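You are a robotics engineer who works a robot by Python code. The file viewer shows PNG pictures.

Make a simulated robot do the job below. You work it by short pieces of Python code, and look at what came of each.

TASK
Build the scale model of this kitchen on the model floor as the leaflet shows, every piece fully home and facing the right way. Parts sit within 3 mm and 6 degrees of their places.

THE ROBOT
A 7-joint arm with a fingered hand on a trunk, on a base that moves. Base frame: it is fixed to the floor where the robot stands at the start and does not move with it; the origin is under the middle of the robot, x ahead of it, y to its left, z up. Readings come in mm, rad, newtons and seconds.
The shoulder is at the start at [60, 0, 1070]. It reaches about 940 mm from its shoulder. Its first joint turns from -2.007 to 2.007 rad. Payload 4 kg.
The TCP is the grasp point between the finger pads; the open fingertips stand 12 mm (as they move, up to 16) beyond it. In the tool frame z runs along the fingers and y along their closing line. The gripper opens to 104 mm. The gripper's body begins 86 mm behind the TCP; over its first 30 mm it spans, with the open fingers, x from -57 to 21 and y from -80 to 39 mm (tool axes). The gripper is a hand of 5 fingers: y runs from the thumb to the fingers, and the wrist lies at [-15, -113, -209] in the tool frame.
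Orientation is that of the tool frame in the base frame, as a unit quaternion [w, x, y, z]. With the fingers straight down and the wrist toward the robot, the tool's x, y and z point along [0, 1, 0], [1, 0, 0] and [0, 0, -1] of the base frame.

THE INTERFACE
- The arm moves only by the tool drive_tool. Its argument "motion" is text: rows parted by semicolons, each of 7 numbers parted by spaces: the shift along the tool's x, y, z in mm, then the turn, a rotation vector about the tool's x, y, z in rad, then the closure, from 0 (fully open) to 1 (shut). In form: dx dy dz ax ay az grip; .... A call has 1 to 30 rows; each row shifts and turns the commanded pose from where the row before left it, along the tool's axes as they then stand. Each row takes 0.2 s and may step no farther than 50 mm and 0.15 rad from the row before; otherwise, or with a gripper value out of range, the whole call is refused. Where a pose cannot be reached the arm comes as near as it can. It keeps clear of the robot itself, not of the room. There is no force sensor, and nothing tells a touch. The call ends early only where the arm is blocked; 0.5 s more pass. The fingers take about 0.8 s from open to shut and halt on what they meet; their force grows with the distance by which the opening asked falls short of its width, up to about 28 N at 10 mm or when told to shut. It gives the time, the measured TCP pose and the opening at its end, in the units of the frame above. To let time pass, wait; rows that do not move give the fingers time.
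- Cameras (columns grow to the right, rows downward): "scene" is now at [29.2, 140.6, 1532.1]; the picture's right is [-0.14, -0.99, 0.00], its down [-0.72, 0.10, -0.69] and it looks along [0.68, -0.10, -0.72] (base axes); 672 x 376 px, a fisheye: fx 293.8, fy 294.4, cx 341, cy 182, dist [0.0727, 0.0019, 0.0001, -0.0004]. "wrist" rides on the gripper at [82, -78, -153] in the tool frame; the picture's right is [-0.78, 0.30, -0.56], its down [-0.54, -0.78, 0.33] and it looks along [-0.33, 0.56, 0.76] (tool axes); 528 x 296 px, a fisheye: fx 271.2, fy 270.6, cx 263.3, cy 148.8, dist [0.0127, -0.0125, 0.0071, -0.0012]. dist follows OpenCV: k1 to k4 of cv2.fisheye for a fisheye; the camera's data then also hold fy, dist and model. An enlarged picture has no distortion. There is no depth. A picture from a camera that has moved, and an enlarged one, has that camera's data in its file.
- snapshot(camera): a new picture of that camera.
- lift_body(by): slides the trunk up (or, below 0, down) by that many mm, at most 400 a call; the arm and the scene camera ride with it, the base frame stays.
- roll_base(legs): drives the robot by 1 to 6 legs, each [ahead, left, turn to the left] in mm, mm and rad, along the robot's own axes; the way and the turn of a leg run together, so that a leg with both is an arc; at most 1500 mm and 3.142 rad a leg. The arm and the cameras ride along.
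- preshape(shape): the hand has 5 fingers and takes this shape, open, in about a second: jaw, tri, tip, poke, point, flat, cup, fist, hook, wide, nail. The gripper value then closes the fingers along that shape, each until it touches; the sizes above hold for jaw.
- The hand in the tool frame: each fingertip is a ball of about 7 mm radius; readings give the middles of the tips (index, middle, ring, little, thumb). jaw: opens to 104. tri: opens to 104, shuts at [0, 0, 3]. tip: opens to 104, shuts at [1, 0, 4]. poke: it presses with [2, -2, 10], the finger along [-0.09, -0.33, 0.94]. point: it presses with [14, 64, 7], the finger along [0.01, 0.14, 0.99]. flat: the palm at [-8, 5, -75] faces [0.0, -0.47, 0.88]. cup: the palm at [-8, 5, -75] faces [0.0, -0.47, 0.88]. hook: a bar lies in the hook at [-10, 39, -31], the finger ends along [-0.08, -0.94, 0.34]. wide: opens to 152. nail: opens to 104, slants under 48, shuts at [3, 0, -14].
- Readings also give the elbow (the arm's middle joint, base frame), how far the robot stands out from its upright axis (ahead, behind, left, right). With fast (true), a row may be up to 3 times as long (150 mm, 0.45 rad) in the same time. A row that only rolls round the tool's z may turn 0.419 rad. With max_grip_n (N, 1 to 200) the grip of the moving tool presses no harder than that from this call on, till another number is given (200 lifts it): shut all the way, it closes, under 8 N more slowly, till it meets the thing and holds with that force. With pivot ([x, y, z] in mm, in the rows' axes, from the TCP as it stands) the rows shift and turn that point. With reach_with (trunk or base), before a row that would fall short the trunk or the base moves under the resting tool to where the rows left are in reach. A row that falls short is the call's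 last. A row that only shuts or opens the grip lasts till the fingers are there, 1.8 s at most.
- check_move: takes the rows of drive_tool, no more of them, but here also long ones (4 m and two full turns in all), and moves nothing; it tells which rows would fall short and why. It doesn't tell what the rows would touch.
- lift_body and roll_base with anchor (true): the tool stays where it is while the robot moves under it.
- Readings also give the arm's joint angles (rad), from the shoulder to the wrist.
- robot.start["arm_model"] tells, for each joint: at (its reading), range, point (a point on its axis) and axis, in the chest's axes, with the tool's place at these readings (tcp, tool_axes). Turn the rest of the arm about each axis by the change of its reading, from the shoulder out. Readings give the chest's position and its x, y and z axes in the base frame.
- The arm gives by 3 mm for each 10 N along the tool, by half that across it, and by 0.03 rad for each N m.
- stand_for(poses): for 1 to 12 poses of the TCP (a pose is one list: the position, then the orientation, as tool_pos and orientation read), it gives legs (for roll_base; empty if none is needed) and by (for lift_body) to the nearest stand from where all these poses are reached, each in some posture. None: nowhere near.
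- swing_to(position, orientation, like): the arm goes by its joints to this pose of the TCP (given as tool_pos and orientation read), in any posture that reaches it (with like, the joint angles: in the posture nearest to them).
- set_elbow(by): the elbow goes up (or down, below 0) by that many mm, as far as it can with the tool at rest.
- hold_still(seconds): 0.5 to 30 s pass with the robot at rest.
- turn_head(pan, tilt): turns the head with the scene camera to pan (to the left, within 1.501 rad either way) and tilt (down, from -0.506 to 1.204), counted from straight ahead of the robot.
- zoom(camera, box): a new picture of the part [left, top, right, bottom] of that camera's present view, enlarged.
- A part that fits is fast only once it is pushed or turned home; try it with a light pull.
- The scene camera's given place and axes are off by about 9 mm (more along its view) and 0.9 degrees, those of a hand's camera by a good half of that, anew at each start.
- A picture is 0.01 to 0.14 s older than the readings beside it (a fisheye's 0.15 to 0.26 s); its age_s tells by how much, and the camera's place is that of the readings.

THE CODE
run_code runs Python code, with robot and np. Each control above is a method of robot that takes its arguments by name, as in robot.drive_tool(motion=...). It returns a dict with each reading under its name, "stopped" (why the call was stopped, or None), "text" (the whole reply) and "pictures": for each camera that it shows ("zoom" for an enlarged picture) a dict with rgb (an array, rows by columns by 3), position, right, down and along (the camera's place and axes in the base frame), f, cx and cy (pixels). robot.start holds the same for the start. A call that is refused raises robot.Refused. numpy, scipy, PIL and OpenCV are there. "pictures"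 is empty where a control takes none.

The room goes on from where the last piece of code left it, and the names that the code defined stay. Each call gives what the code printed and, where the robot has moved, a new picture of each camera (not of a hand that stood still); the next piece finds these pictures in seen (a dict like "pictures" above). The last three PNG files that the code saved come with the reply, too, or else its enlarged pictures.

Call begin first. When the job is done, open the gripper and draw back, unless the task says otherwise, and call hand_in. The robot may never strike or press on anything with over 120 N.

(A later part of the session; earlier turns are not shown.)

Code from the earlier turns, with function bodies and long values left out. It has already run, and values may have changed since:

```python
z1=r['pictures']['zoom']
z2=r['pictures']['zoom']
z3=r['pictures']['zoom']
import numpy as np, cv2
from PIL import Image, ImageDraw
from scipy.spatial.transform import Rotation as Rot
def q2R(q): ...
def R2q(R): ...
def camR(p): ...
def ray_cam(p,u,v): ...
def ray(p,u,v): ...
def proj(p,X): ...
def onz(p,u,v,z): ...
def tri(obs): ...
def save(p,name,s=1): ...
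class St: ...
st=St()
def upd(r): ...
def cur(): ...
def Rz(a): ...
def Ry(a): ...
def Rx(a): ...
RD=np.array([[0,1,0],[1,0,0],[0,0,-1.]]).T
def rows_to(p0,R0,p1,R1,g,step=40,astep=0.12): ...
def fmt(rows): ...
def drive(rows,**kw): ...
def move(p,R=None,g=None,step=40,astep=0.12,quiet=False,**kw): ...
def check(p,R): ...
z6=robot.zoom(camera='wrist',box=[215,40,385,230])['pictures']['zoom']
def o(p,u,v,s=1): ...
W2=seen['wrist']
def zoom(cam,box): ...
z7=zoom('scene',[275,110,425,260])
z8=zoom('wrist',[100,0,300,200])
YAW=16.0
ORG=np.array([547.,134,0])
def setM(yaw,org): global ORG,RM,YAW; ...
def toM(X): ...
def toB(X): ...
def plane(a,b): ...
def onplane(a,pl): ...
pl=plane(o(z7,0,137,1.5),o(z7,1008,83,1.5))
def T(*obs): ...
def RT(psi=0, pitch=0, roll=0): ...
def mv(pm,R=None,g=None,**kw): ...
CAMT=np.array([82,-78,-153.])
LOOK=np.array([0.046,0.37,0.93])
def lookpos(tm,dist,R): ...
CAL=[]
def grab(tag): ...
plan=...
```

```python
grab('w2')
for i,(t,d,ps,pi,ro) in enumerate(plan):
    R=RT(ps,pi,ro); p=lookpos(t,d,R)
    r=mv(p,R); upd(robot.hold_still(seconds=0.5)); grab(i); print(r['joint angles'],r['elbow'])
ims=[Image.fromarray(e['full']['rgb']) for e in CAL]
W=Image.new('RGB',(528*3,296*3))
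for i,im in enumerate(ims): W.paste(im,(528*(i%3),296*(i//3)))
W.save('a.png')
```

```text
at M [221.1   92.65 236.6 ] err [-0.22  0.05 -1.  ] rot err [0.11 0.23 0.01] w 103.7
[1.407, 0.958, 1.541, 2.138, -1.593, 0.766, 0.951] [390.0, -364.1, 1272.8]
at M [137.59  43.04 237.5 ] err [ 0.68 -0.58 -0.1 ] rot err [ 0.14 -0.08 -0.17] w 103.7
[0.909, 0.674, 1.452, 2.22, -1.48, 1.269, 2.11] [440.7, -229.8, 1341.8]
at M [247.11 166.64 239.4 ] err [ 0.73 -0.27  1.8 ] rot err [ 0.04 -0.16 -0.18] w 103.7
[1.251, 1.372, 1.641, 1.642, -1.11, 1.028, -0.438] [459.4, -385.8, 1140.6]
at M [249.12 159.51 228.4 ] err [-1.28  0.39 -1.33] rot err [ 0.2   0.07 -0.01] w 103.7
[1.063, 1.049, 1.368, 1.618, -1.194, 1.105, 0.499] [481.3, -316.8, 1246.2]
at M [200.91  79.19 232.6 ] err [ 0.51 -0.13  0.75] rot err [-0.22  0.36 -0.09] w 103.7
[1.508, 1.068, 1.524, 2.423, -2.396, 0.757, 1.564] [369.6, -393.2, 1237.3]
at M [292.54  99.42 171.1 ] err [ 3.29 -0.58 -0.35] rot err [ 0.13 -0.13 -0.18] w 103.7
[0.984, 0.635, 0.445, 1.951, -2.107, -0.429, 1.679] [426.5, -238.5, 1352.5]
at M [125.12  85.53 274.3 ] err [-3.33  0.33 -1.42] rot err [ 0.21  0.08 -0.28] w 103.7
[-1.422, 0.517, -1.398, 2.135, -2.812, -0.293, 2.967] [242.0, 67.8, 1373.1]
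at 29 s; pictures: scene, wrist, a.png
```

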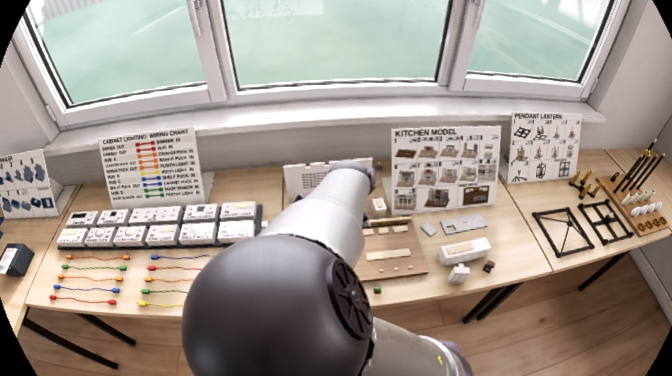

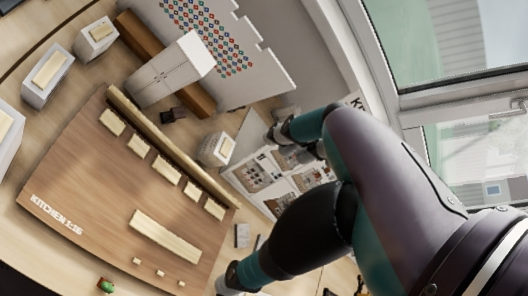

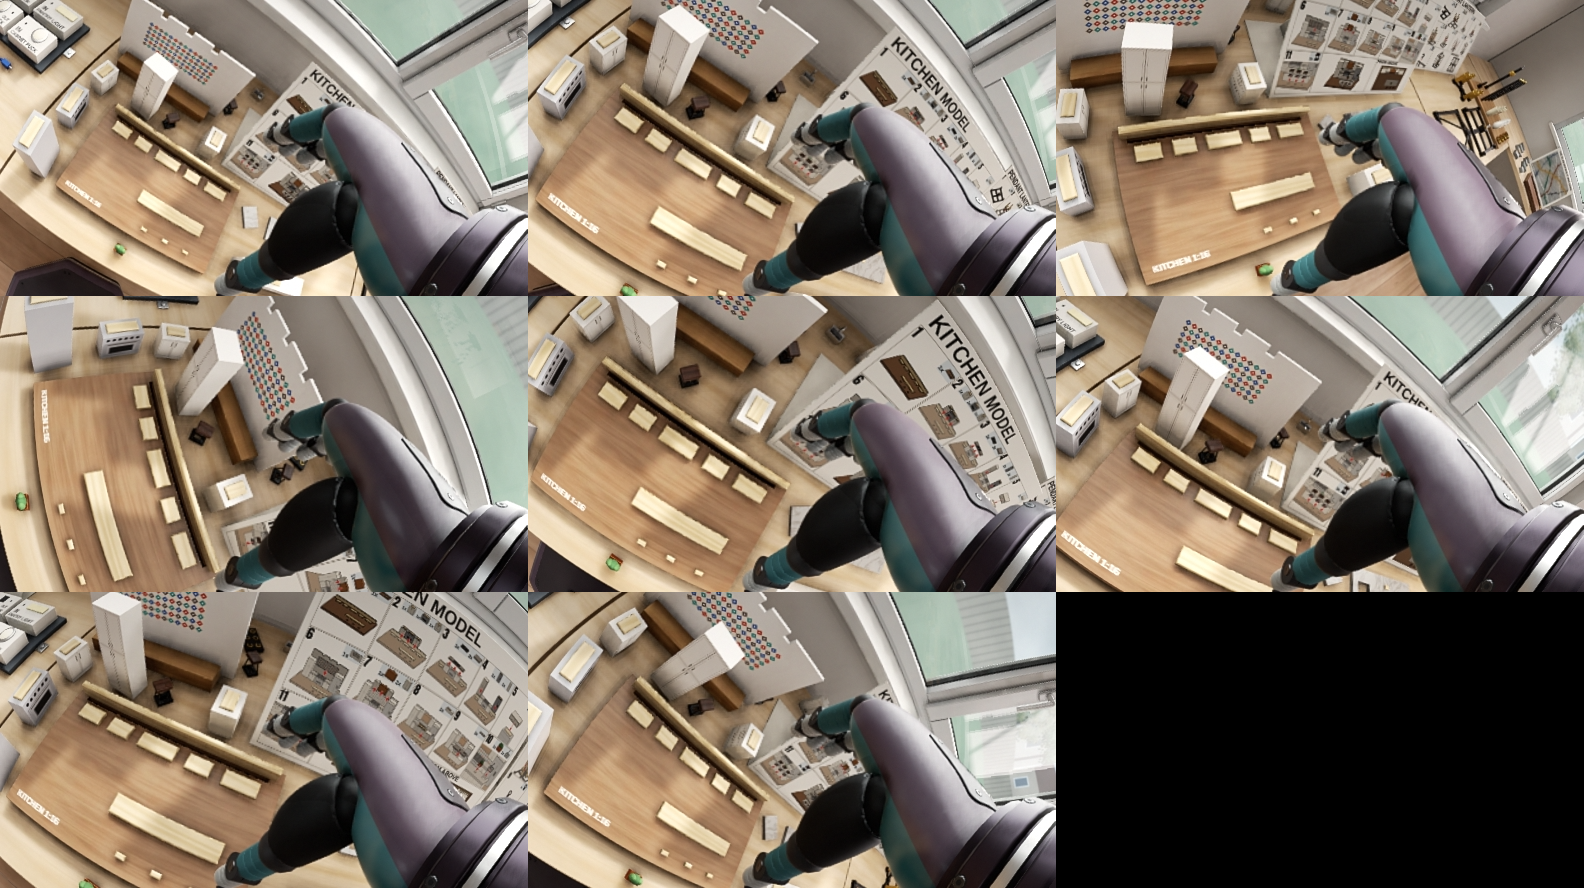

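```python
from scipy.optimize import least_squares
from scipy.sparse import lil_matrix
sift=cv2.SIFT_create(contrastThreshold=0.015)
def feats(e):
    D=[];K=[]
    for z in e['z']:
        g=cv2.cvtColor(z['rgb'],cv2.COLOR_RGB2GRAY)
        kp,de=sift.detectAndCompute(g,None)
        if de is None: continue
        for k,d in zip(kp,de):
            if k.size>20: continue
            u,v=k.pt; u-=0.25; v-=0.25
            K.append(ray_cam(z,u,v)); D.append(np.sqrt(d/d.sum()))
    K=np.array(K);D=np.array(D,np.float32)
    # dedupe
    e['K']=K;e['D']=D
for e in CAL: feats(e); print(len(e['K']),end=' ')
print()
def pairmatch(a,b,tol=0.025):
    Ra,Rb=camR(a['full']),camR(b['full']); da=a['K']@Ra.T; db=b['K']@Rb.T
    t=b['full']['position']-a['full']['position']; t=t/np.linalg.norm(t)
    n=np.cross(da,t); n/=np.linalg.norm(n,axis=1)[:,None]
    E=np.abs(n@db.T)
    d=2-2*a['D']@b['D'].T; d[E>tol]=9
    out=[]
    for i in range(len(da)):
        j=np.argmin(d[i]); 
        if d[i,j]>0.12: continue
        far=(b['K']@b['K'][j])<np.cos(0.004)
        if far.any() and d[i,j]>0.55*d[i][far].min(): continue
        if a['K'][i]@a['K'][np.argmin(d[:,j])]<np.cos(0.004): continue
        if a['K'][i]@b['K'][j]>np.cos(0.004): continue
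        out.append((i,j))
    return out
PM={}
for i in range(len(CAL)):
    for j in range(i+1,len(CAL)):
        PM[i,j]=pairmatch(CAL[i],CAL[j])
print({k:len(v) for k,v in PM.items()})
for e in CAL:
    R=q2R(e['q']); print(R.T@(e['full']['position']-e['tp']), np.degrees(Rot.from_matrix(R.T@camR(e['full'])).as_rotvec()))
```

```text
3201 2730 2900 2363 2069 3046 2471 2832 
{(0, 1): 462, (0, 2): 332, (0, 3): 213, (0, 4): 229, (0, 5): 307, (0, 6): 181, (0, 7): 295, (1, 2): 330, (1, 3): 242, (1, 4): 298, (1, 5): 422, (1, 6): 270, (1, 7): 293, (2, 3): 113, (2, 4): 227, (2, 5): 206, (2, 6): 96, (2, 7): 418, (3, 4): 157, (3, 5): 130, (3, 6): 336, (3, 7): 122, (4, 5): 121, (4, 6): 203, (4, 7): 180, (5, 6): 210, (5, 7): 282, (6, 7): 145}
[  81.75  -79.14 -151.75] [-38.63  38.66 143.65]
[  81.15  -77.71 -152.53] [-38.62  38.37 143.81]
[  81.84  -79.44 -152.46] [-38.71  38.64 143.67]
[  81.52  -78.71 -152.98] [-38.48  38.78 143.63]
[  81.9   -77.96 -151.95] [-38.81  38.44 143.48]
[  82.6   -79.2  -151.66] [-38.66  38.45 143.59]
[  81.87  -77.96 -153.69] [-38.67  38.64 143.68]
[  83.5   -77.2  -152.91] [-38.62  38.43 143.74]
at 29 s; pictures: none, as the robot has not moved
```

```python
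def tracks(PM,views):
    par={}
    def f(x):
        while par.setdefault(x,x)!=x: x=par[x]
        return x
    for (i,j),m in PM.items():
        for a,b in m: par[f((i,a))]=f((j,b))
    G={}
    for x in list(par): G.setdefault(f(x),[]).append(x)
    out=[]
    for g in G.values():
        d={}
        ok=True
        for v,k in g: d.setdefault(v,[]).append(views[v]['K'][k])
        for v in d:
            a=np.array(d[v]); m=a.mean(0); m/=np.linalg.norm(m)
            if np.linalg.norm(a-m,axis=1).max()>0.002: ok=False
            d[v]=m
        if ok and len(d)>=3: out.append(d)
    return out
TR=tracks(PM,CAL); print(len(TR))
def BA(views,TR,x0=None,sp=0.5,sr=0.002,sig=0.0006,poses=None):
    nv=len(views)
    P0=np.array([v['full']['position'] for v in views]); R0=np.array([camR(v['full']) for v in views])
    if poses is not None: P0,R0=poses
    vi=np.array([v for t in TR for v in t]); ti=np.array([k for k,t in enumerate(TR) for v in t]); dc=np.array([t[v] for t in TR for v in t])
    def cams(x):
        Rm=Rot.from_rotvec(x[3:6]).as_matrix(); y=x[6:].reshape(nv,6)
        R=R0@Rm@Rot.from_rotvec(y[:,3:]).as_matrix(); P=P0+R0@x[:3]+y[:,:3]; return P,R
    def pts(x):
        P,R=cams(x); d=np.einsum('nij,nj->ni',R[vi],dc); M=np.eye(3)-d[:,:,None]*d[:,None,:]
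        w=np.ones(len(vi))
        for it in range(2):
            A=np.zeros((len(TR),3,3)); b=np.zeros((len(TR),3))
            np.add.at(A,ti,M*w[:,None,None]); np.add.at(b,ti,np.einsum('nij,nj->ni',M,P[vi])*w[:,None])
            X=np.linalg.solve(A,b[...,None])[...,0]
            e=X[ti]-P[vi]; L=np.linalg.norm(e,axis=1); w=1/L**2
        return X,np.cross(e/L[:,None],d)
    def res(x):
        X,e=pts(x); y=x[6:].reshape(nv,6)
        return np.r_[e.ravel()/sig,(y[:,:3]/sp).ravel(),(y[:,3:]/sr).ravel(),x[:3]/5,x[3:6]/0.01]
    x=np.zeros(6+6*nv) if x0 is None else x0
    s=least_squares(res,x,loss='soft_l1',x_scale=np.tile([1,1,1,.002,.002,.002],nv+1))
    X,e=pts(s.x); en=np.linalg.norm(e,axis=1); te=np.zeros(len(TR)); np.maximum.at(te,ti,en)
    return s,X,te,cams(s.x)
s,X,te,_=BA(CAL,TR); print(np.percentile(te,[25,50,75,90])*1000)
TR2=[t for t,e in zip(TR,te) if e<0.0015]
s,X,te,CP=BA(CAL,TR2,s.x); print(len(TR2),np.percentile(te,[25,50,75,90])*1000)
print('mount',s.x[:3],np.degrees(s.x[3:6])); y=s.x[6:].reshape(-1,6); print(y[:,:3]); print(np.degrees(y[:,3:]))
C=np.linalg.inv(s.jac.T@s.jac); print('sd',np.sqrt(np.diag(C))[:3],np.degrees(np.sqrt(np.diag(C))[3:6]))
for e,P,R in zip(CAL,*CP):
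    Rt=q2R(e['q']); print(Rt.T@(P-e['tp']), np.degrees(Rot.from_matrix(Rt.T@R).as_rotvec()))
```

```text
753
[ 0.92  1.79  9.25 52.99]
332 [0.27 0.5  0.82 1.11]
mount [ 5.67 -4.2   3.08] [-0.08 -0.16  0.46]
[[ 0.19  0.32  0.08]
 [-0.19  0.99  0.17]
 [ 0.06 -0.13  0.22]
 [-0.09 -0.02 -1.57]
 [ 0.34 -0.16  0.55]
 [ 0.08 -0.53  0.22]
 [ 0.12  0.18 -1.23]
 [-1.11 -0.24 -0.07]]
[[ 0.08 -0.09 -0.07]
 [ 0.01  0.09 -0.07]
 [ 0.04  0.01  0.12]
 [-0.05 -0.02  0.08]
 [-0.03 -0.04  0.04]
 [-0.01  0.08  0.03]
 [ 0.05 -0.06 -0.01]
 [-0.1   0.02 -0.08]]
sd [0.93 0.6  1.36] [0.11 0.11 0.13]
[  78.81  -72.22 -154.05] [-38.24  38.75 144.05]
[  78.94  -70.97 -154.89] [-38.5   38.45 144.21]
[  78.56  -72.68 -154.9 ] [-38.44  38.82 144.24]
[  78.42  -72.12 -153.63] [-38.21  38.81 144.22]
[  78.47  -71.22 -154.78] [-38.51  38.48 144.02]
[  78.89  -72.53 -154.1 ] [-38.51  38.54 144.09]
[  78.39  -71.15 -154.71] [-38.32  38.75 144.14]
[  80.39  -71.69 -155.07] [-38.45  38.35 144.2 ]
at 29 s; pictures: none, as the robot has not moved
```

```python
MOUNT={'wrist':s.x[:6].copy(),'scene':np.zeros(6)}
def fix(p,cam='wrist'):
    if p.get('fixed'): return p
    m=MOUNT[cam]; R0=camR(p); R=R0@Rot.from_rotvec(m[3:]).as_matrix()
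    q=dict(p); q['position']=p['position']+R0@m[:3]; q['right'],q['down'],q['along']=R.T; q['fixed']=True; return q
def setpose(p,P,R):
    q=dict(p); q['position']=P; q['right'],q['down'],q['along']=R.T; q['fixed']=True; return q
XM=toM(X)
sel=(XM[:,0]>5)&(XM[:,0]<310)&(XM[:,1]>0)&(XM[:,1]<170)
print(np.sort(XM[sel][:,2]))
def ortho(p,x0,x1,y0,y1,z,s=3):
    xs=np.arange(x0,x1,1/s)+0.5/s; ys=np.arange(y1,y0,-1/s)-0.5/s
    G=np.stack(list(np.meshgrid(xs,ys))+[np.full((len(ys),len(xs)),z)],-1)
    uv=proj(p,toB(G.reshape(-1,3))).reshape(len(ys),len(xs),2).astype(np.float32)
    im=cv2.remap(p['rgb'],uv[...,0],uv[...,1],cv2.INTER_CUBIC)
    h,w=p['rgb'].shape[:2]; m=(uv[...,0]>1)&(uv[...,0]<w-2)&(uv[...,1]>1)&(uv[...,1]<h-2)
    return im,m
def orthos(ps,*a,**k):
    out=None
    for p in ps:
        im,m=ortho(p,*a,**k)
        if out is None: out=np.zeros_like(im)
        out[m]=im[m]
    return out
def grid(im,x0,x1,y0,y1,s,step=20):
    I=Image.fromarray(im); d=ImageDraw.Draw(I,'RGBA')
    for x in np.arange(np.ceil(x0/step)*step,x1,step):
        d.line([((x-x0)*s,0),((x-x0)*s,I.height)],fill=(0,0,255,60)); d.text(((x-x0)*s+2,2),'%d'%x,fill=(0,0,255))
    for y in np.arange(np.ceil(y0/step)*step,y1,step):
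        d.line([(0,(y1-y)*s),(I.width,(y1-y)*s)],fill=(0,0,255,60)); d.text((2,(y1-y)*s+2),'%d'%y,fill=(0,0,255))
    return I
def calpics(i): return [setpose(z,CP[0][i],CP[1][i]) for z in CAL[i]['z']]
zf=np.median(XM[sel][:,2]); print(zf)
grid(orthos(calpics(4),-40,360,-50,260,zf),-40,360,-50,260,3).save('a.png')
```

```text
[23.29 24.36 25.11 25.37 25.47 25.51 25.53 25.57 25.73 25.84 25.98 26.05 26.08 26.1  26.14 26.15 26.16 26.18 26.2  26.22 26.22 26.22 26.23 26.25 26.28 26.29
 26.33 26.35 26.35 26.37 26.38 26.39 26.39 26.39 26.4  26.41 26.41 26.41 26.42 26.43 26.44 26.44 26.45 26.45 26.47 26.48 26.48 26.49 26.51 26.51 26.52 26.53
 26.54 26.54 26.54 26.55 26.55 26.55 26.56 26.57 26.57 26.57 26.57 26.58 26.58 26.59 26.6  26.6  26.61 26.61 26.62 26.62 26.62 26.63 26.64 26.64 26.64 26.65
 26.65 26.65 26.65 26.65 26.66 26.66 26.66 26.66 26.66 26.67 26.67 26.67 26.67 26.67 26.67 26.67 26.67 26.68 26.69 26.69 26.7  26.7  26.71 26.72 26.72 26.72
 26.72 26.72 26.73 26.73 26.73 26.74 26.75 26.75 26.75 26.75 26.75 26.76 26.76 26.77 26.78 26.79 26.79 26.79 26.8  26.8  26.8  26.81 26.81 26.81 26.81 26.83
 26.84 26.84 26.85 26.85 26.88 26.88 26.89 26.89 26.9  26.9  26.91 26.91 26.93 26.94 26.95 26.96 26.96 26.97 26.98 26.98 27.02 27.03 27.03 27.05 27.08 27.1
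 27.18 27.21 27.23 27.23 27.26 27.29 27.32 27.32 27.35 27.36 27.42 27.49 27.77 27.89 28.24 28.33 28.73 28.88 29.   29.91 30.59 30.84 30.91 30.97 31.08 31.16
 31.53 31.53 31.53 31.83 31.83 31.84 31.86 32.62 32.83 32.99]
26.683708231931462
at 29 s; pictures: a.png
```

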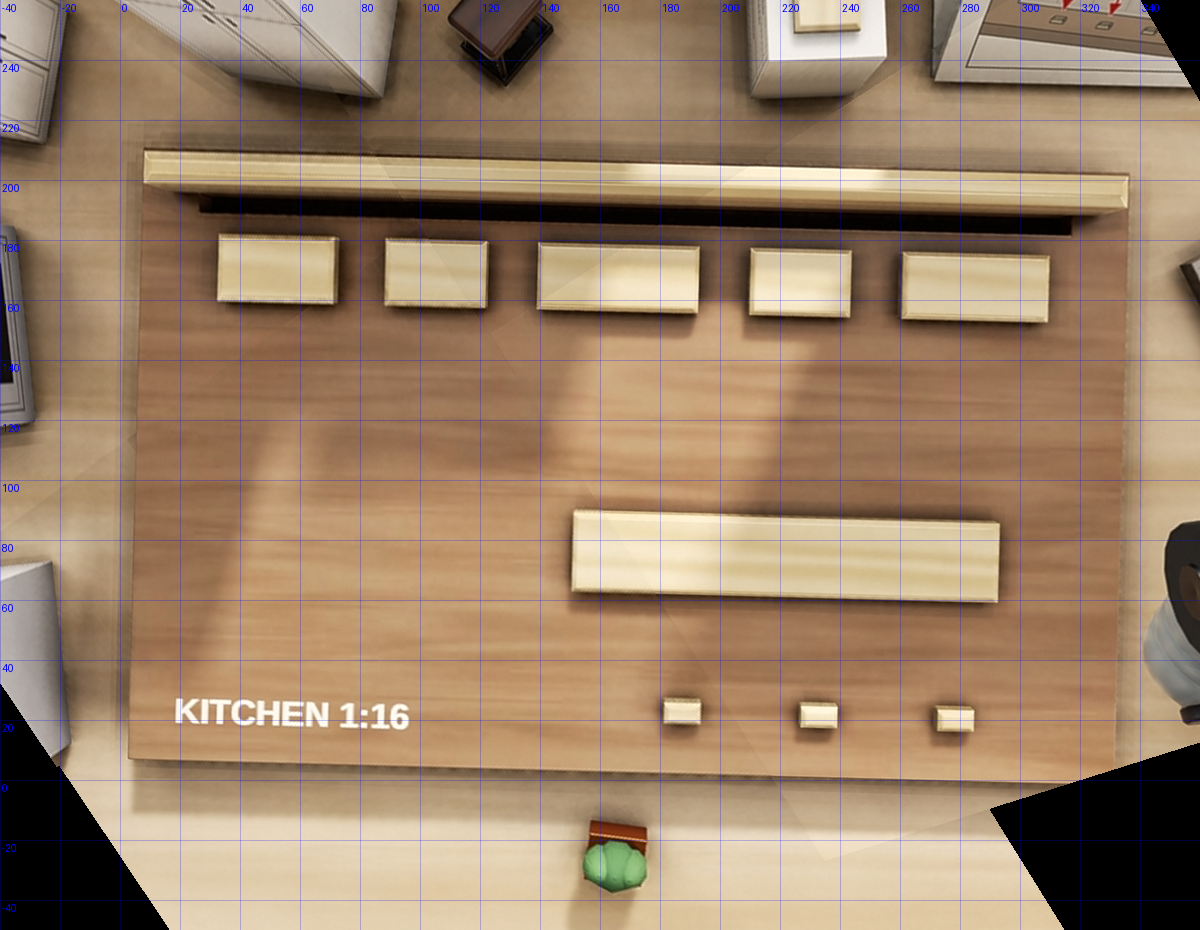

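```python
setM(16-1.45,toB([2.7,7.3,26.65])); print(ORG)
XM=toM(X)
print(np.round(XM[(XM[:,2]<-5)],0)[:40].tolist())
lf=XM[(XM[:,0]>262)&(XM[:,1]>235)&(XM[:,2]>0)]; print(np.round(lf[::5]).tolist())
a=setpose(CAL[3]['full'],CP[0][3],CP[1][3]); b=setpose(CAL[0]['full'],CP[0][0],CP[1][0])
save(a,'a.png',2); save(b,'b.png',2)
zl=zoom('scene',[388,118,504,216]); save(zl,'c.png',2)
```

```text
[554.76 133.42 736.65]
[[-164.0, 259.0, -21.0], [-120.0, 287.0, -18.0], [76.0, 223.0, -16.0], [182.0, 261.0, -20.0], [363.0, 171.0, -9.0], [-49.0, 179.0, -14.0], [271.0, 240.0, -12.0], [363.0, 171.0, -9.0], [-78.0, 209.0, -16.0], [-41.0, 112.0, -20.0], [-51.0, 164.0, -6.0], [-35.0, 62.0, -18.0], [-38.0, 152.0, -14.0], [-38.0, 209.0, -13.0], [-36.0, 59.0, -15.0], [166.0, 295.0, -9.0], [-121.0, 244.0, -19.0], [364.0, 179.0, -10.0]]
[[278.0, 247.0, 9.0], [280.0, 275.0, 56.0], [294.0, 272.0, 50.0], [322.0, 261.0, 31.0], [330.0, 261.0, 33.0], [331.0, 275.0, 57.0], [347.0, 277.0, 60.0], [280.0, 260.0, 31.0], [324.0, 257.0, 24.0], [311.0, 284.0, 66.0], [277.0, 281.0, 67.0], [308.0, 268.0, 44.0]]
at 29 s; pictures: a.png, b.png, c.png
```

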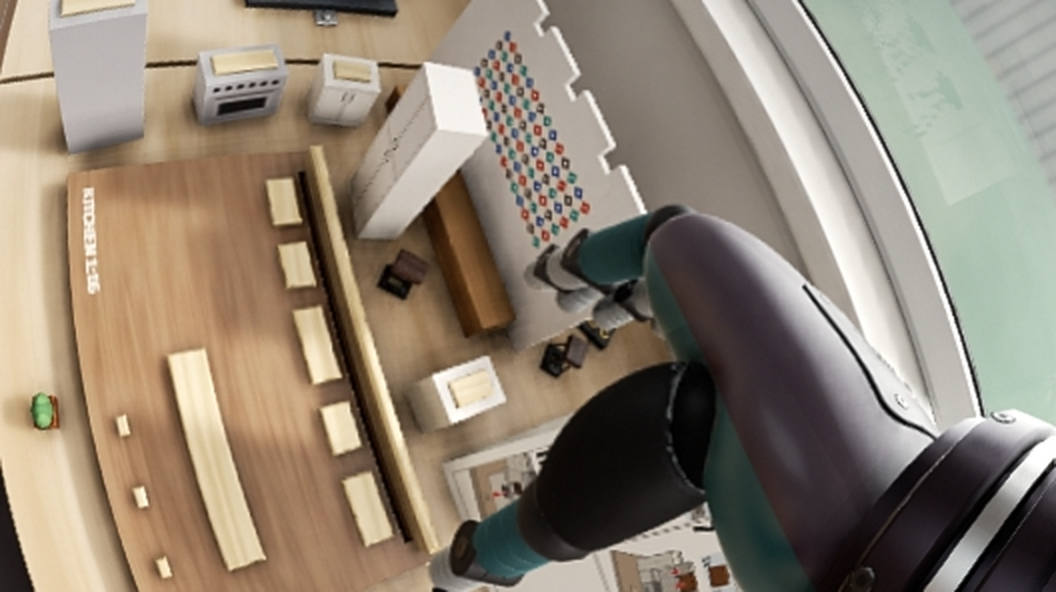

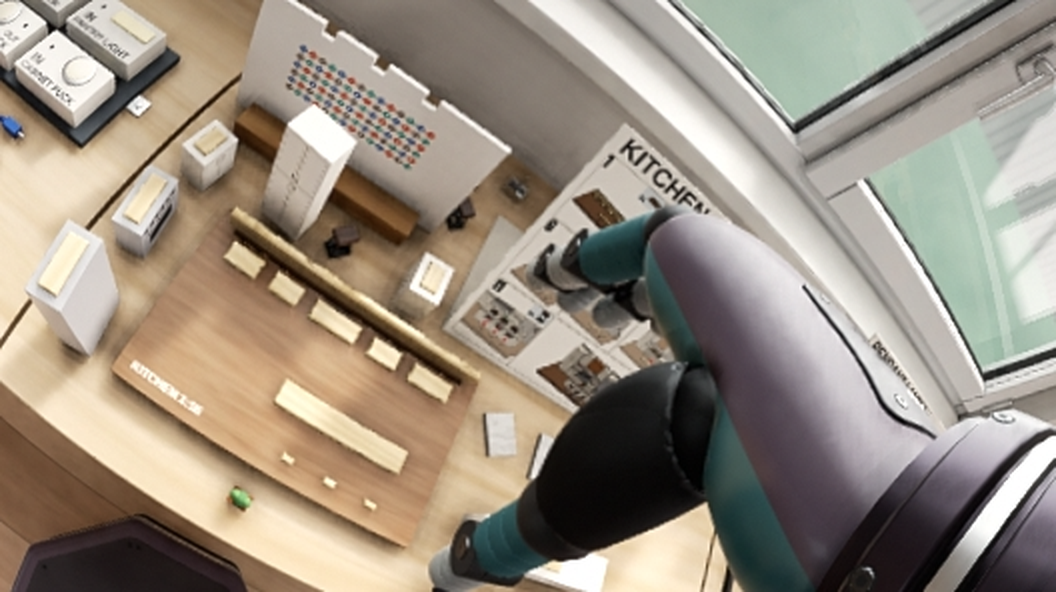

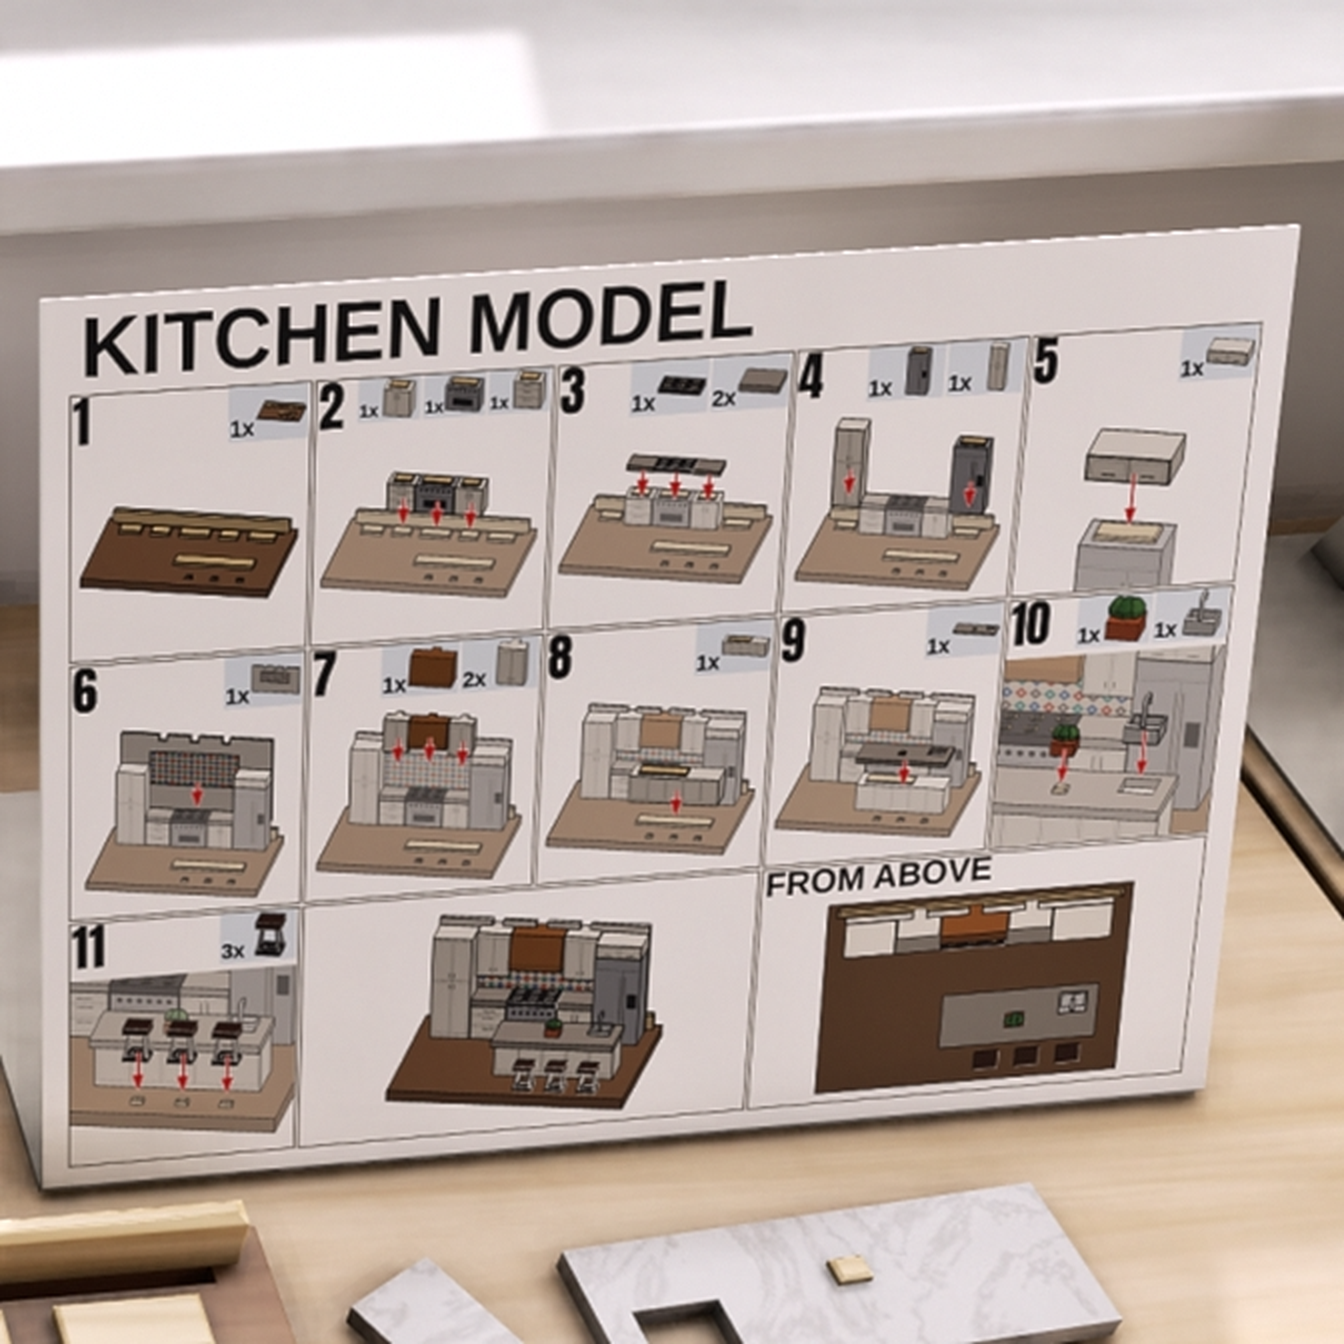

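```python
pl=plane(o(b,495,0,2),o(b,870,340,2))
for uv in [(675,0),(740,130),(800,275)]: print('sill bottom',toM(onplane(o(a,*uv,2),pl)))
pl=plane(o(z7,0,137,1.5),o(z7,1008,83,1.5))
for uv in [(675,0),(740,130),(800,275)]: print('sill bottom (scene)',toM(onplane(o(a,*uv,2),pl)))
c1=setpose(CAL[1]['full'],CP[0][1],CP[1][1]); c5=setpose(CAL[5]['full'],CP[0][5],CP[1][5])
print('leaflet TL',T(o(b,625,124,2),o(c1,897-528,36),o(c5,1385-1056,365-296)))
print('leaflet BL',T(o(b,444,328,2),o(a,443,463,2)))
print('table back',toM(onz(*o(b,560,190,2),724.5)))
print('wall TR',T(o(b,508,152,2),o(c1,817-528,41),o(c5,1320-1056,378-296)))
print('sink',toM(onz(*o(b,513,192,2),730)))
```

```text
sill bottom [-46.88 478.95 200.16]
sill bottom [ 71.64 545.33 165.71]
sill bottom [220.92 612.88 131.72]
sill bottom (scene) [-19.93 439.17 215.91]
sill bottom (scene) [102.78 454.03 203.38]
sill bottom (scene) [225.41 462.43 195.45]
leaflet TL (array([270.45, 385.28, 242.43]), array([5.69, 8.25, 2.57]))
leaflet BL (array([264.94, 232.67,  -3.41]), array([0.31, 0.31]))
table back [328.38 539.18 -12.15]
wall TR (array([193.85, 328.15, 174.36]), array([1.9 , 1.03, 2.86]))
sink [264.48 469.53  -6.65]
at 29 s; pictures: none, as the robot has not moved
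```

```python
r=mv([130,120,310],RT(0)); print(r['joint angles'],r['elbow'])
print(check(toB([150,380,310]),RT(-45)))
r=mv([150,380,310],RT(-45)); print(r['joint angles'],r['elbow'])
upd(robot.hold_still(seconds=0.5)); e=grab('back1')
zz=fix(zoom('wrist',[0,0,296,296])); save(zz,'a.png',2)
```

```text
at M [129.35 118.55 309.55] err [-0.65 -1.45 -0.45] rot err [ 0.03 -0.41 -0.01] w 103.7
[-1.166, 0.307, -1.339, 1.957, -2.489, -0.527, 2.639] [279.6, 1.0, 1402.1]
would fall short: row 2, 3 (row 2: joint 7 at its end (1 is at the shoulder); short by 12.0 mm and 0.035 rad; another posture of the arm reaches the last pose; with reach_with the robot looks for a place from which the rows are in reach)
fingertips at the last pose, as now bent (base frame): [[1015.0, 58.0, 1042.0], [1007.0, 43.0, 1041.0], [998.0, 29.0, 1045.0], [989.0, 17.0, 1064.0], [911.0, 112.0, 1044.0]]
at M [144.1  281.67 308.55] err [ -5.9  -98.33  -1.45] rot err [-0.36  0.02 16.96] w 103.7
[-0.74, 1.395, -1.909, 1.344, -1.595, -1.302, 3.012] [442.3, 193.5, 1133.4]
at 33 s; pictures: scene, wrist, a.png
```

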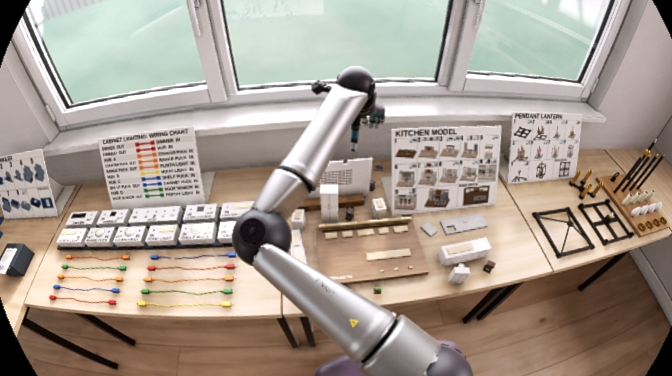

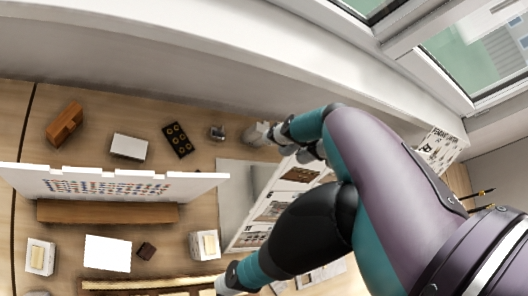

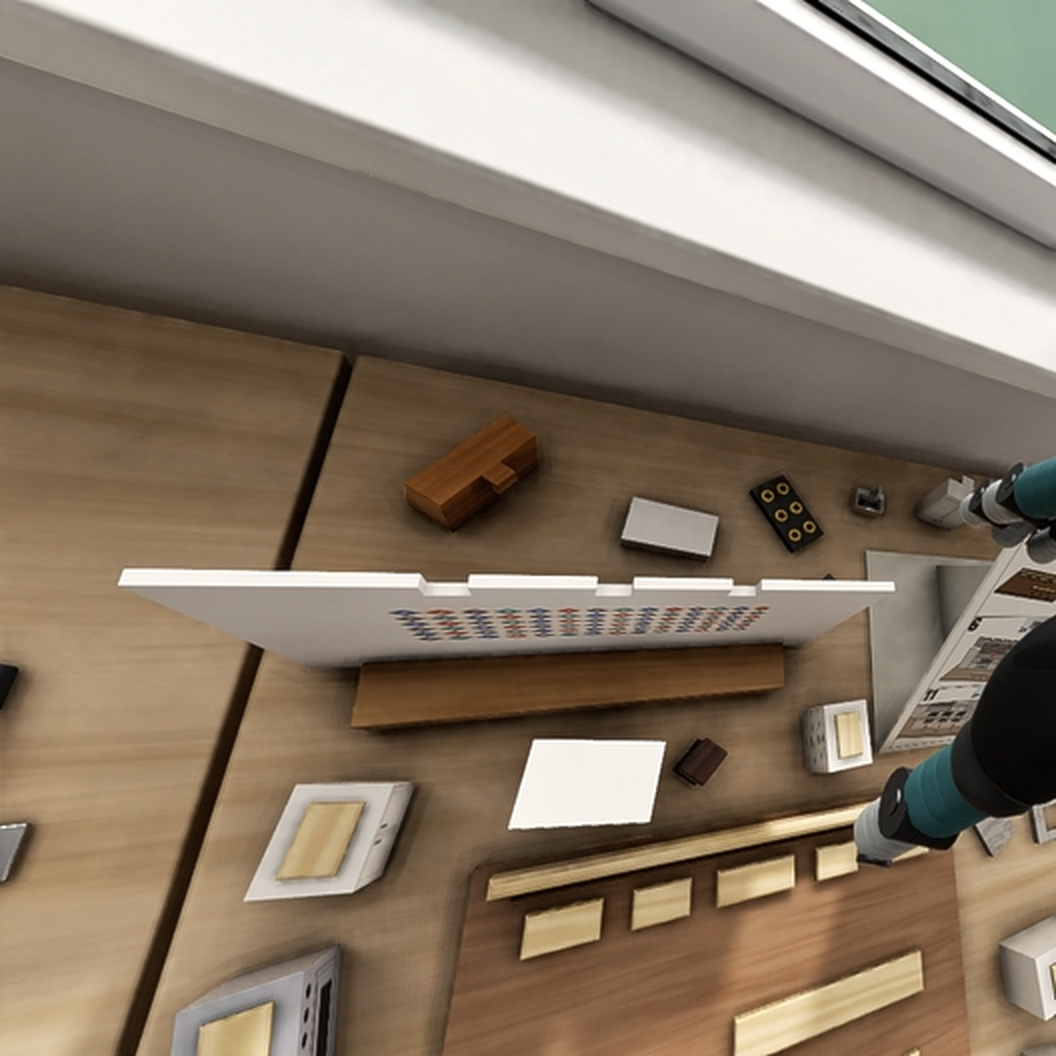

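```python
AM=robot.start['arm_model']; AP=np.array(AM['point']); AX=np.array(AM['axis']); AX/=np.linalg.norm(AX,axis=1)[:,None]; Q0=np.array(AM['at']); RNG=np.array(AM['range'])
TA=np.array(AM['tool_axes']).T
def fk(q):
    R=np.eye(3); t=np.zeros(3); pts=[]
    for i in range(7):
        pts.append(R@AP[i]+t)
        Ri=Rot.from_rotvec(AX[i]*(q[i]-Q0[i])).as_matrix(); t=t+R@(AP[i]-Ri@AP[i]); R=R@Ri
    return R@np.array(AM['tcp'])+t,R@TA,np.array(pts)
def chest(): return np.array(st.r['chest position']),np.array(st.r['chest axes']).T
def fkB(q,dz=0):
    c,C=chest(); c=c+[0,0,dz]; p,R,pts=fk(q); return C@p+c,C@R,pts@C.T+c
print(fkB(st.r['joint angles'])[0],cur()[0]); print(toM(fkB(st.r['joint angles'])[2]))
def ik(pm,R,q0,dz=0,q1=None):
    p=toB(pm)
    def f(q):
        a,b,_=fkB(q,dz); r=np.r_[(a-p)/100,Rot.from_matrix(b@R.T).as_rotvec(),(q-q0)*0.003]
        return r
    s=least_squares(f,np.clip(q0,RNG[:,0]+.011,RNG[:,1]-.011),bounds=(RNG[:,0]+.01,RNG[:,1]-.01),max_nfev=60)
    return s.x,np.linalg.norm(s.fun[:6])
def mv(pm,R=None,g=None,chk=True,**kw):
    q=kw.pop('quiet',False)
    if chk:
        t=check(toB(pm),cur()[1] if R is None else R)
        if not t.startswith('every row'): raise RuntimeError('not moved: '+t)
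    r=move(toB(pm),R,g,quiet=True,**kw)
    p1,R1=cur()
    if not q: print('at M',toM(p1),'err',toM(p1)-np.array(pm,float),'rot err',None if R is None else np.degrees(Rot.from_matrix(RM.T@R1@R.T@RM).as_rotvec()),'w',r['gripper_width'],'q',np.array(r['joint angles']))
    return r
def swing(pm,R,like=None):
    kw={} if like is None else dict(like=[float(x) for x in like])
    r=upd(robot.swing_to(position=[float(x) for x in toB(pm)],orientation=R2q(R),**kw)); print('swung',toM(cur()[0]),np.array(r['joint angles']),toM(r['elbow'])); return r
QR=np.array([1.407,0.958,1.541,2.138,-1.593,0.766,0.951])
for pm,ps in [((150,380,310),-45),((264,470,10),0),((330,490,40),-45),((-60,20,110),-90),((-60,130,30),90),((230,250,30),-90),((0,440,50),-130),((0,440,50),50),((160,-30,0),0),((520,20,20),0)]:
    q,e=ik(pm,RT(ps),QR); print(pm,ps,q,round(e,3),toM(fkB(q)[2][3]))
```

```text
[ 861.82   65.53 1046.78] [ 863.5   65.1 1045. ]
[[ 154.71 -338.3   233.84]
 [ 154.67 -338.21  333.84]
 [  82.44 -264.35  352.27]
 [ -86.16  -91.9   395.33]
 [ -25.43   -6.71  435.29]
 [ 103.65  174.28  520.23]
 [ 123.17  211.05  464.01]]
(150, 380, 310) -45 [ 0.26  1.16  1.27  0.69 -1.69  1.47  1.21] 0.0 [227.07 -25.29 472.66]
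(264, 470, 10) 0 [ 0.23  1.75  1.65  0.04 -1.53  0.7  -0.21] 0.072 [222.24  -0.4  272.64]
(330, 490, 40) -45 [ 0.21  1.72  1.44  0.04 -1.97  0.74  0.9 ] 0.235 [215.29   2.45 281.86]
(-60, 20, 110) -90 [-0.13  1.    0.88  1.65 -1.03  1.59  2.99] 0.0 [106.98 -47.12 522.09]
(-60, 130, 30) 90 [ 0.6   1.67  1.4   1.54 -1.22  0.88 -0.78] 0.0 [341.5  -44.32 300.13]
(230, 250, 30) -90 [ 0.48  1.44  1.06  1.18 -1.74  1.57  2.3 ] 0.0 [304.34 -25.21 379.08]
(0, 440, 50) -130 [-0.23  1.66  1.71  0.04 -2.09  1.38  2.53] 0.706 [ 62.97  -2.12 301.02]
(0, 440, 50) 50 [-0.03  1.69  1.85  0.04 -1.34  0.94 -0.94] 0.098 [132.35   8.42 291.64]
(160, -30, 0) 0 [ 1.37  1.67  1.01  2.47 -2.76  1.16  1.46] 0.0 [ 493.37 -257.6   299.62]
(520, 20, 20) 0 [ 1.81  1.45  1.14  1.69 -1.33  0.5  -0.24] 0.0 [ 494.69 -408.1   377.19]
at 33 s; pictures: none, as the robot has not moved
```

```python
r=mv([150,100,380],RT(0))
q,e=ik((150,100,380),RT(0),QR); print(q,e)
r=swing((150,100,380),RT(0),q)
r=mv([170,370,310],RT(-40))
upd(robot.hold_still(seconds=0.5)); e=grab('back2')
zz=fix(zoom('wrist',[0,0,296,296])); save(zz,'a.png',2)
```

```text
at M [151.17  98.73 378.35] err [ 1.17 -1.27 -1.65] rot err [ 0.37 -0.29  0.31] w 103.7 q [-1.03  1.14 -2.1   1.89 -1.62 -1.52  2.17]
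[ 1.34  0.81  1.94  1.88 -1.2   1.14  0.83] 7.80544476757997e-06
swung [150.86  99.53 380.25] [ 1.36  0.76  1.93  1.88 -1.16  1.1   0.81] [ 390.95 -279.85  584.95]
at M [168.48 371.22 308.85] err [-1.52  1.22 -1.15] rot err [0.   0.   0.03] w 103.7 q [ 0.34  1.04  1.07  0.84 -1.45  1.32  1.18]
at 47 s; pictures: scene, wrist, a.png
```

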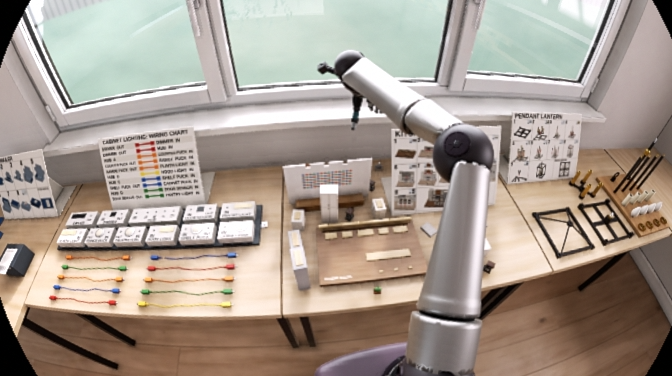

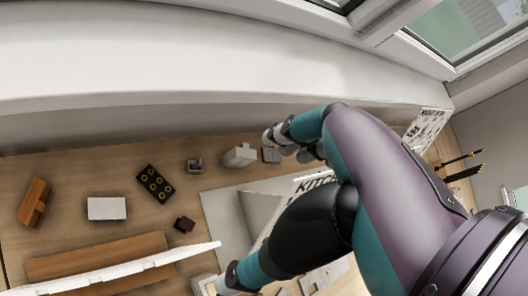

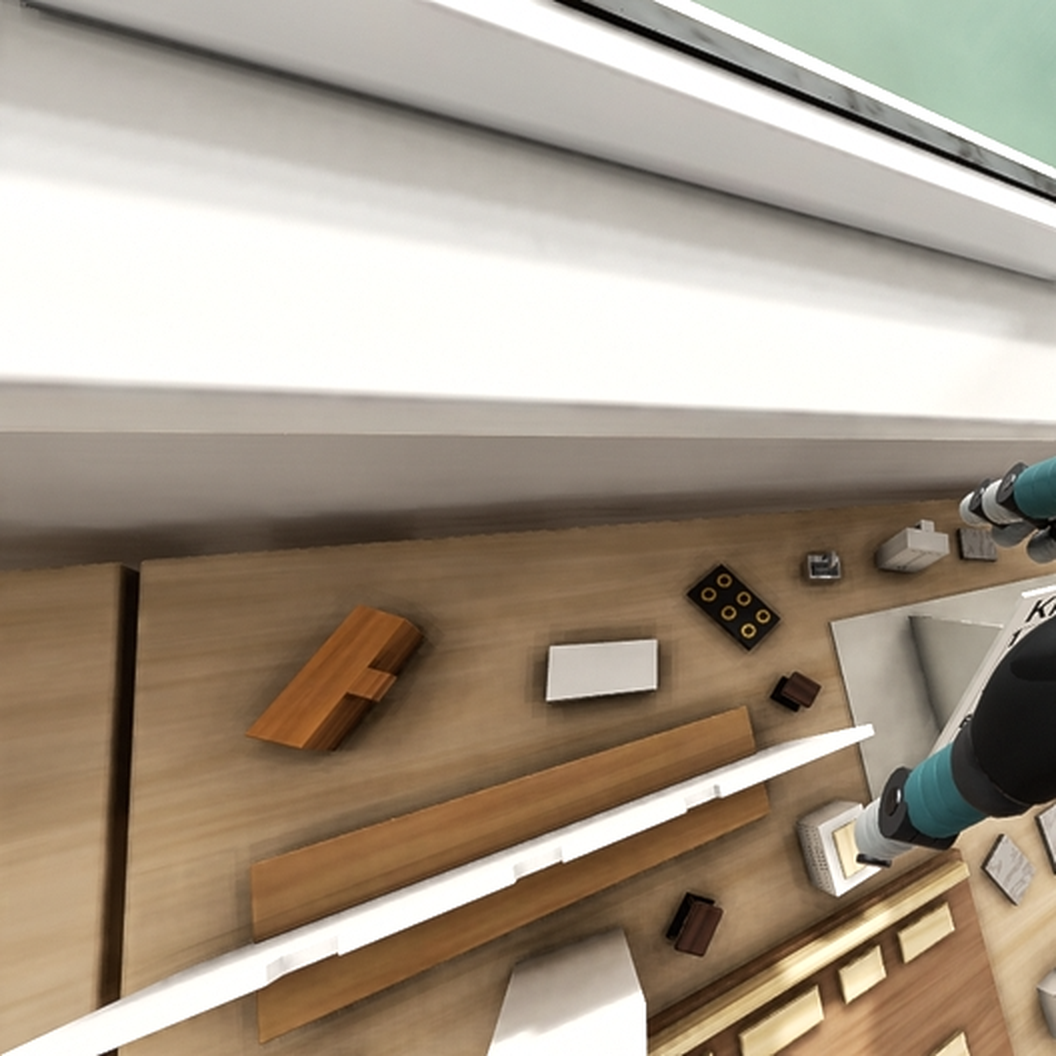

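```python
B1=CAL[-2]; B2=CAL[-1]
zb=fix(zoom('wrist',[180,115,310,245])); save(zb,'b.png',2)
zs=[fix(z) for z in B2['z']]+[zb]
grid(orthos([fix(B2['full'])]+zs,-120,520,200,560,-12,s=2.2),-120,520,200,560,2.2).save('a.png')
f1=fix(B1['full']); f2=fix(B2['full'])
print(toM(f1['position']),toM(f2['position']))
pl=plane(o(zz,0,430,2),o(zz,1056,438,2))
for uv in [(675,0),(740,130),(800,275)]: print('sill bottom',toM(onplane(o(a,*uv,2),pl)))
pl=plane(o(zz,0,380,2),o(zz,1056,416,2))
for uv in [(705,0),(775,130),(850,330)]: print('sill top',toM(onplane(o(a,*uv,2),pl)))
```

```text
[ 41.7  257.16 464.92] [ 65.41 367.63 462.96]
sill bottom [-70.69 514.11 186.25]
sill bottom [ 80.24 520.13 176.11]
sill bottom [223.56 524.38 169.21]
sill top [-48.63 515.43 213.43]
sill top [ 97.95 520.89 207.24]
sill top [285.81 531.43 193.39]
at 47 s; pictures: b.png, a.png
```

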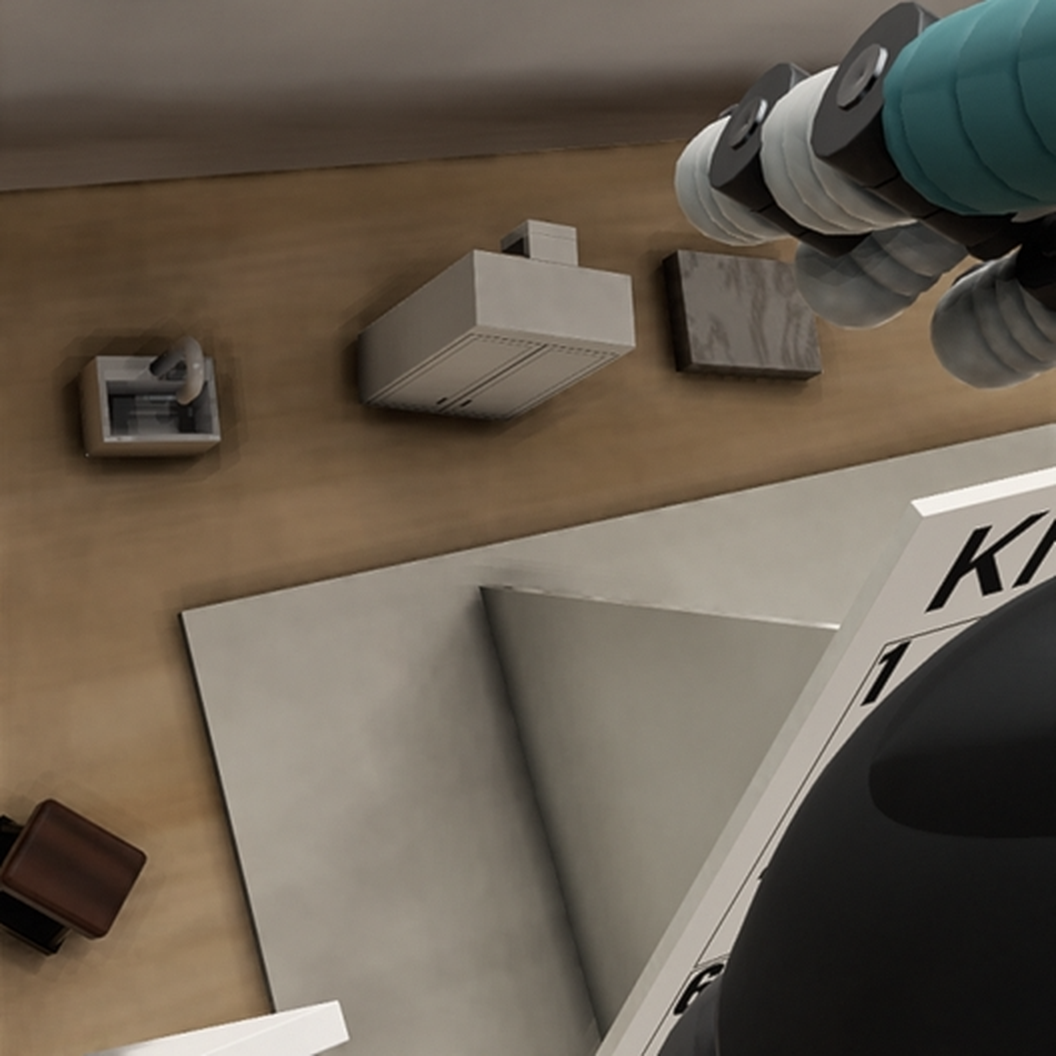

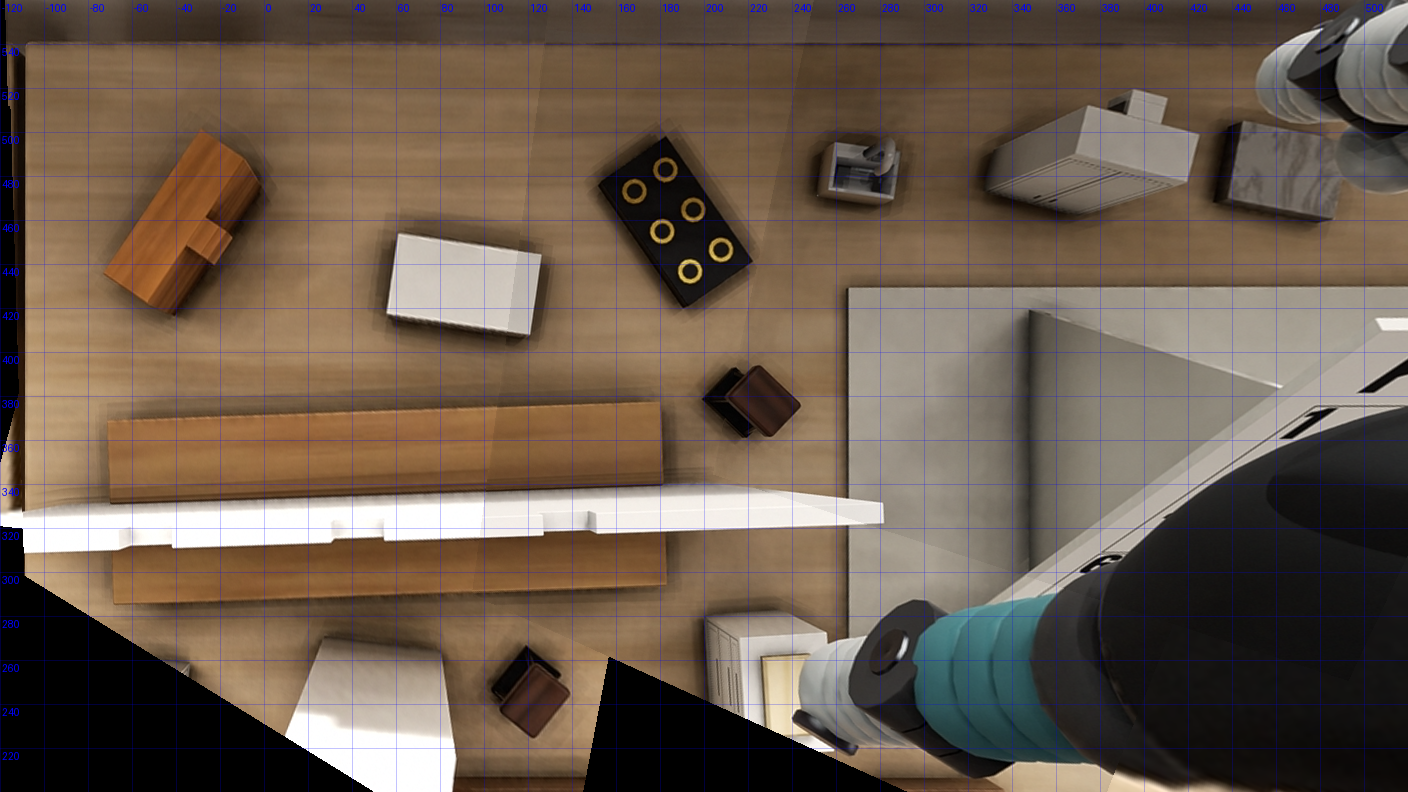

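```python
r=mv([230,60,300],RT(0))
r=mv([300,20,260],RT(0,-50,0))
r=upd(robot.turn_head(pan=-0.145,tilt=1.2))
save(robot.snapshot(camera='wrist')['pictures']['wrist'],'a.png',2)
```

```text
at M [229.88  59.29 299.55] err [-0.12 -0.71 -0.45] rot err [ 0.    0.   -0.01] w 103.7 q [ 1.65  0.85  1.86  2.1  -1.23  0.89  0.7 ]
at M [299.14  19.62 262.45] err [-0.86 -0.38  2.45] rot err [-0.01  0.08  0.03] w 103.7 q [ 1.19  0.96  1.4   1.57 -0.89  1.65  0.31]
at 52 s; pictures: scene, wrist, a.png
```

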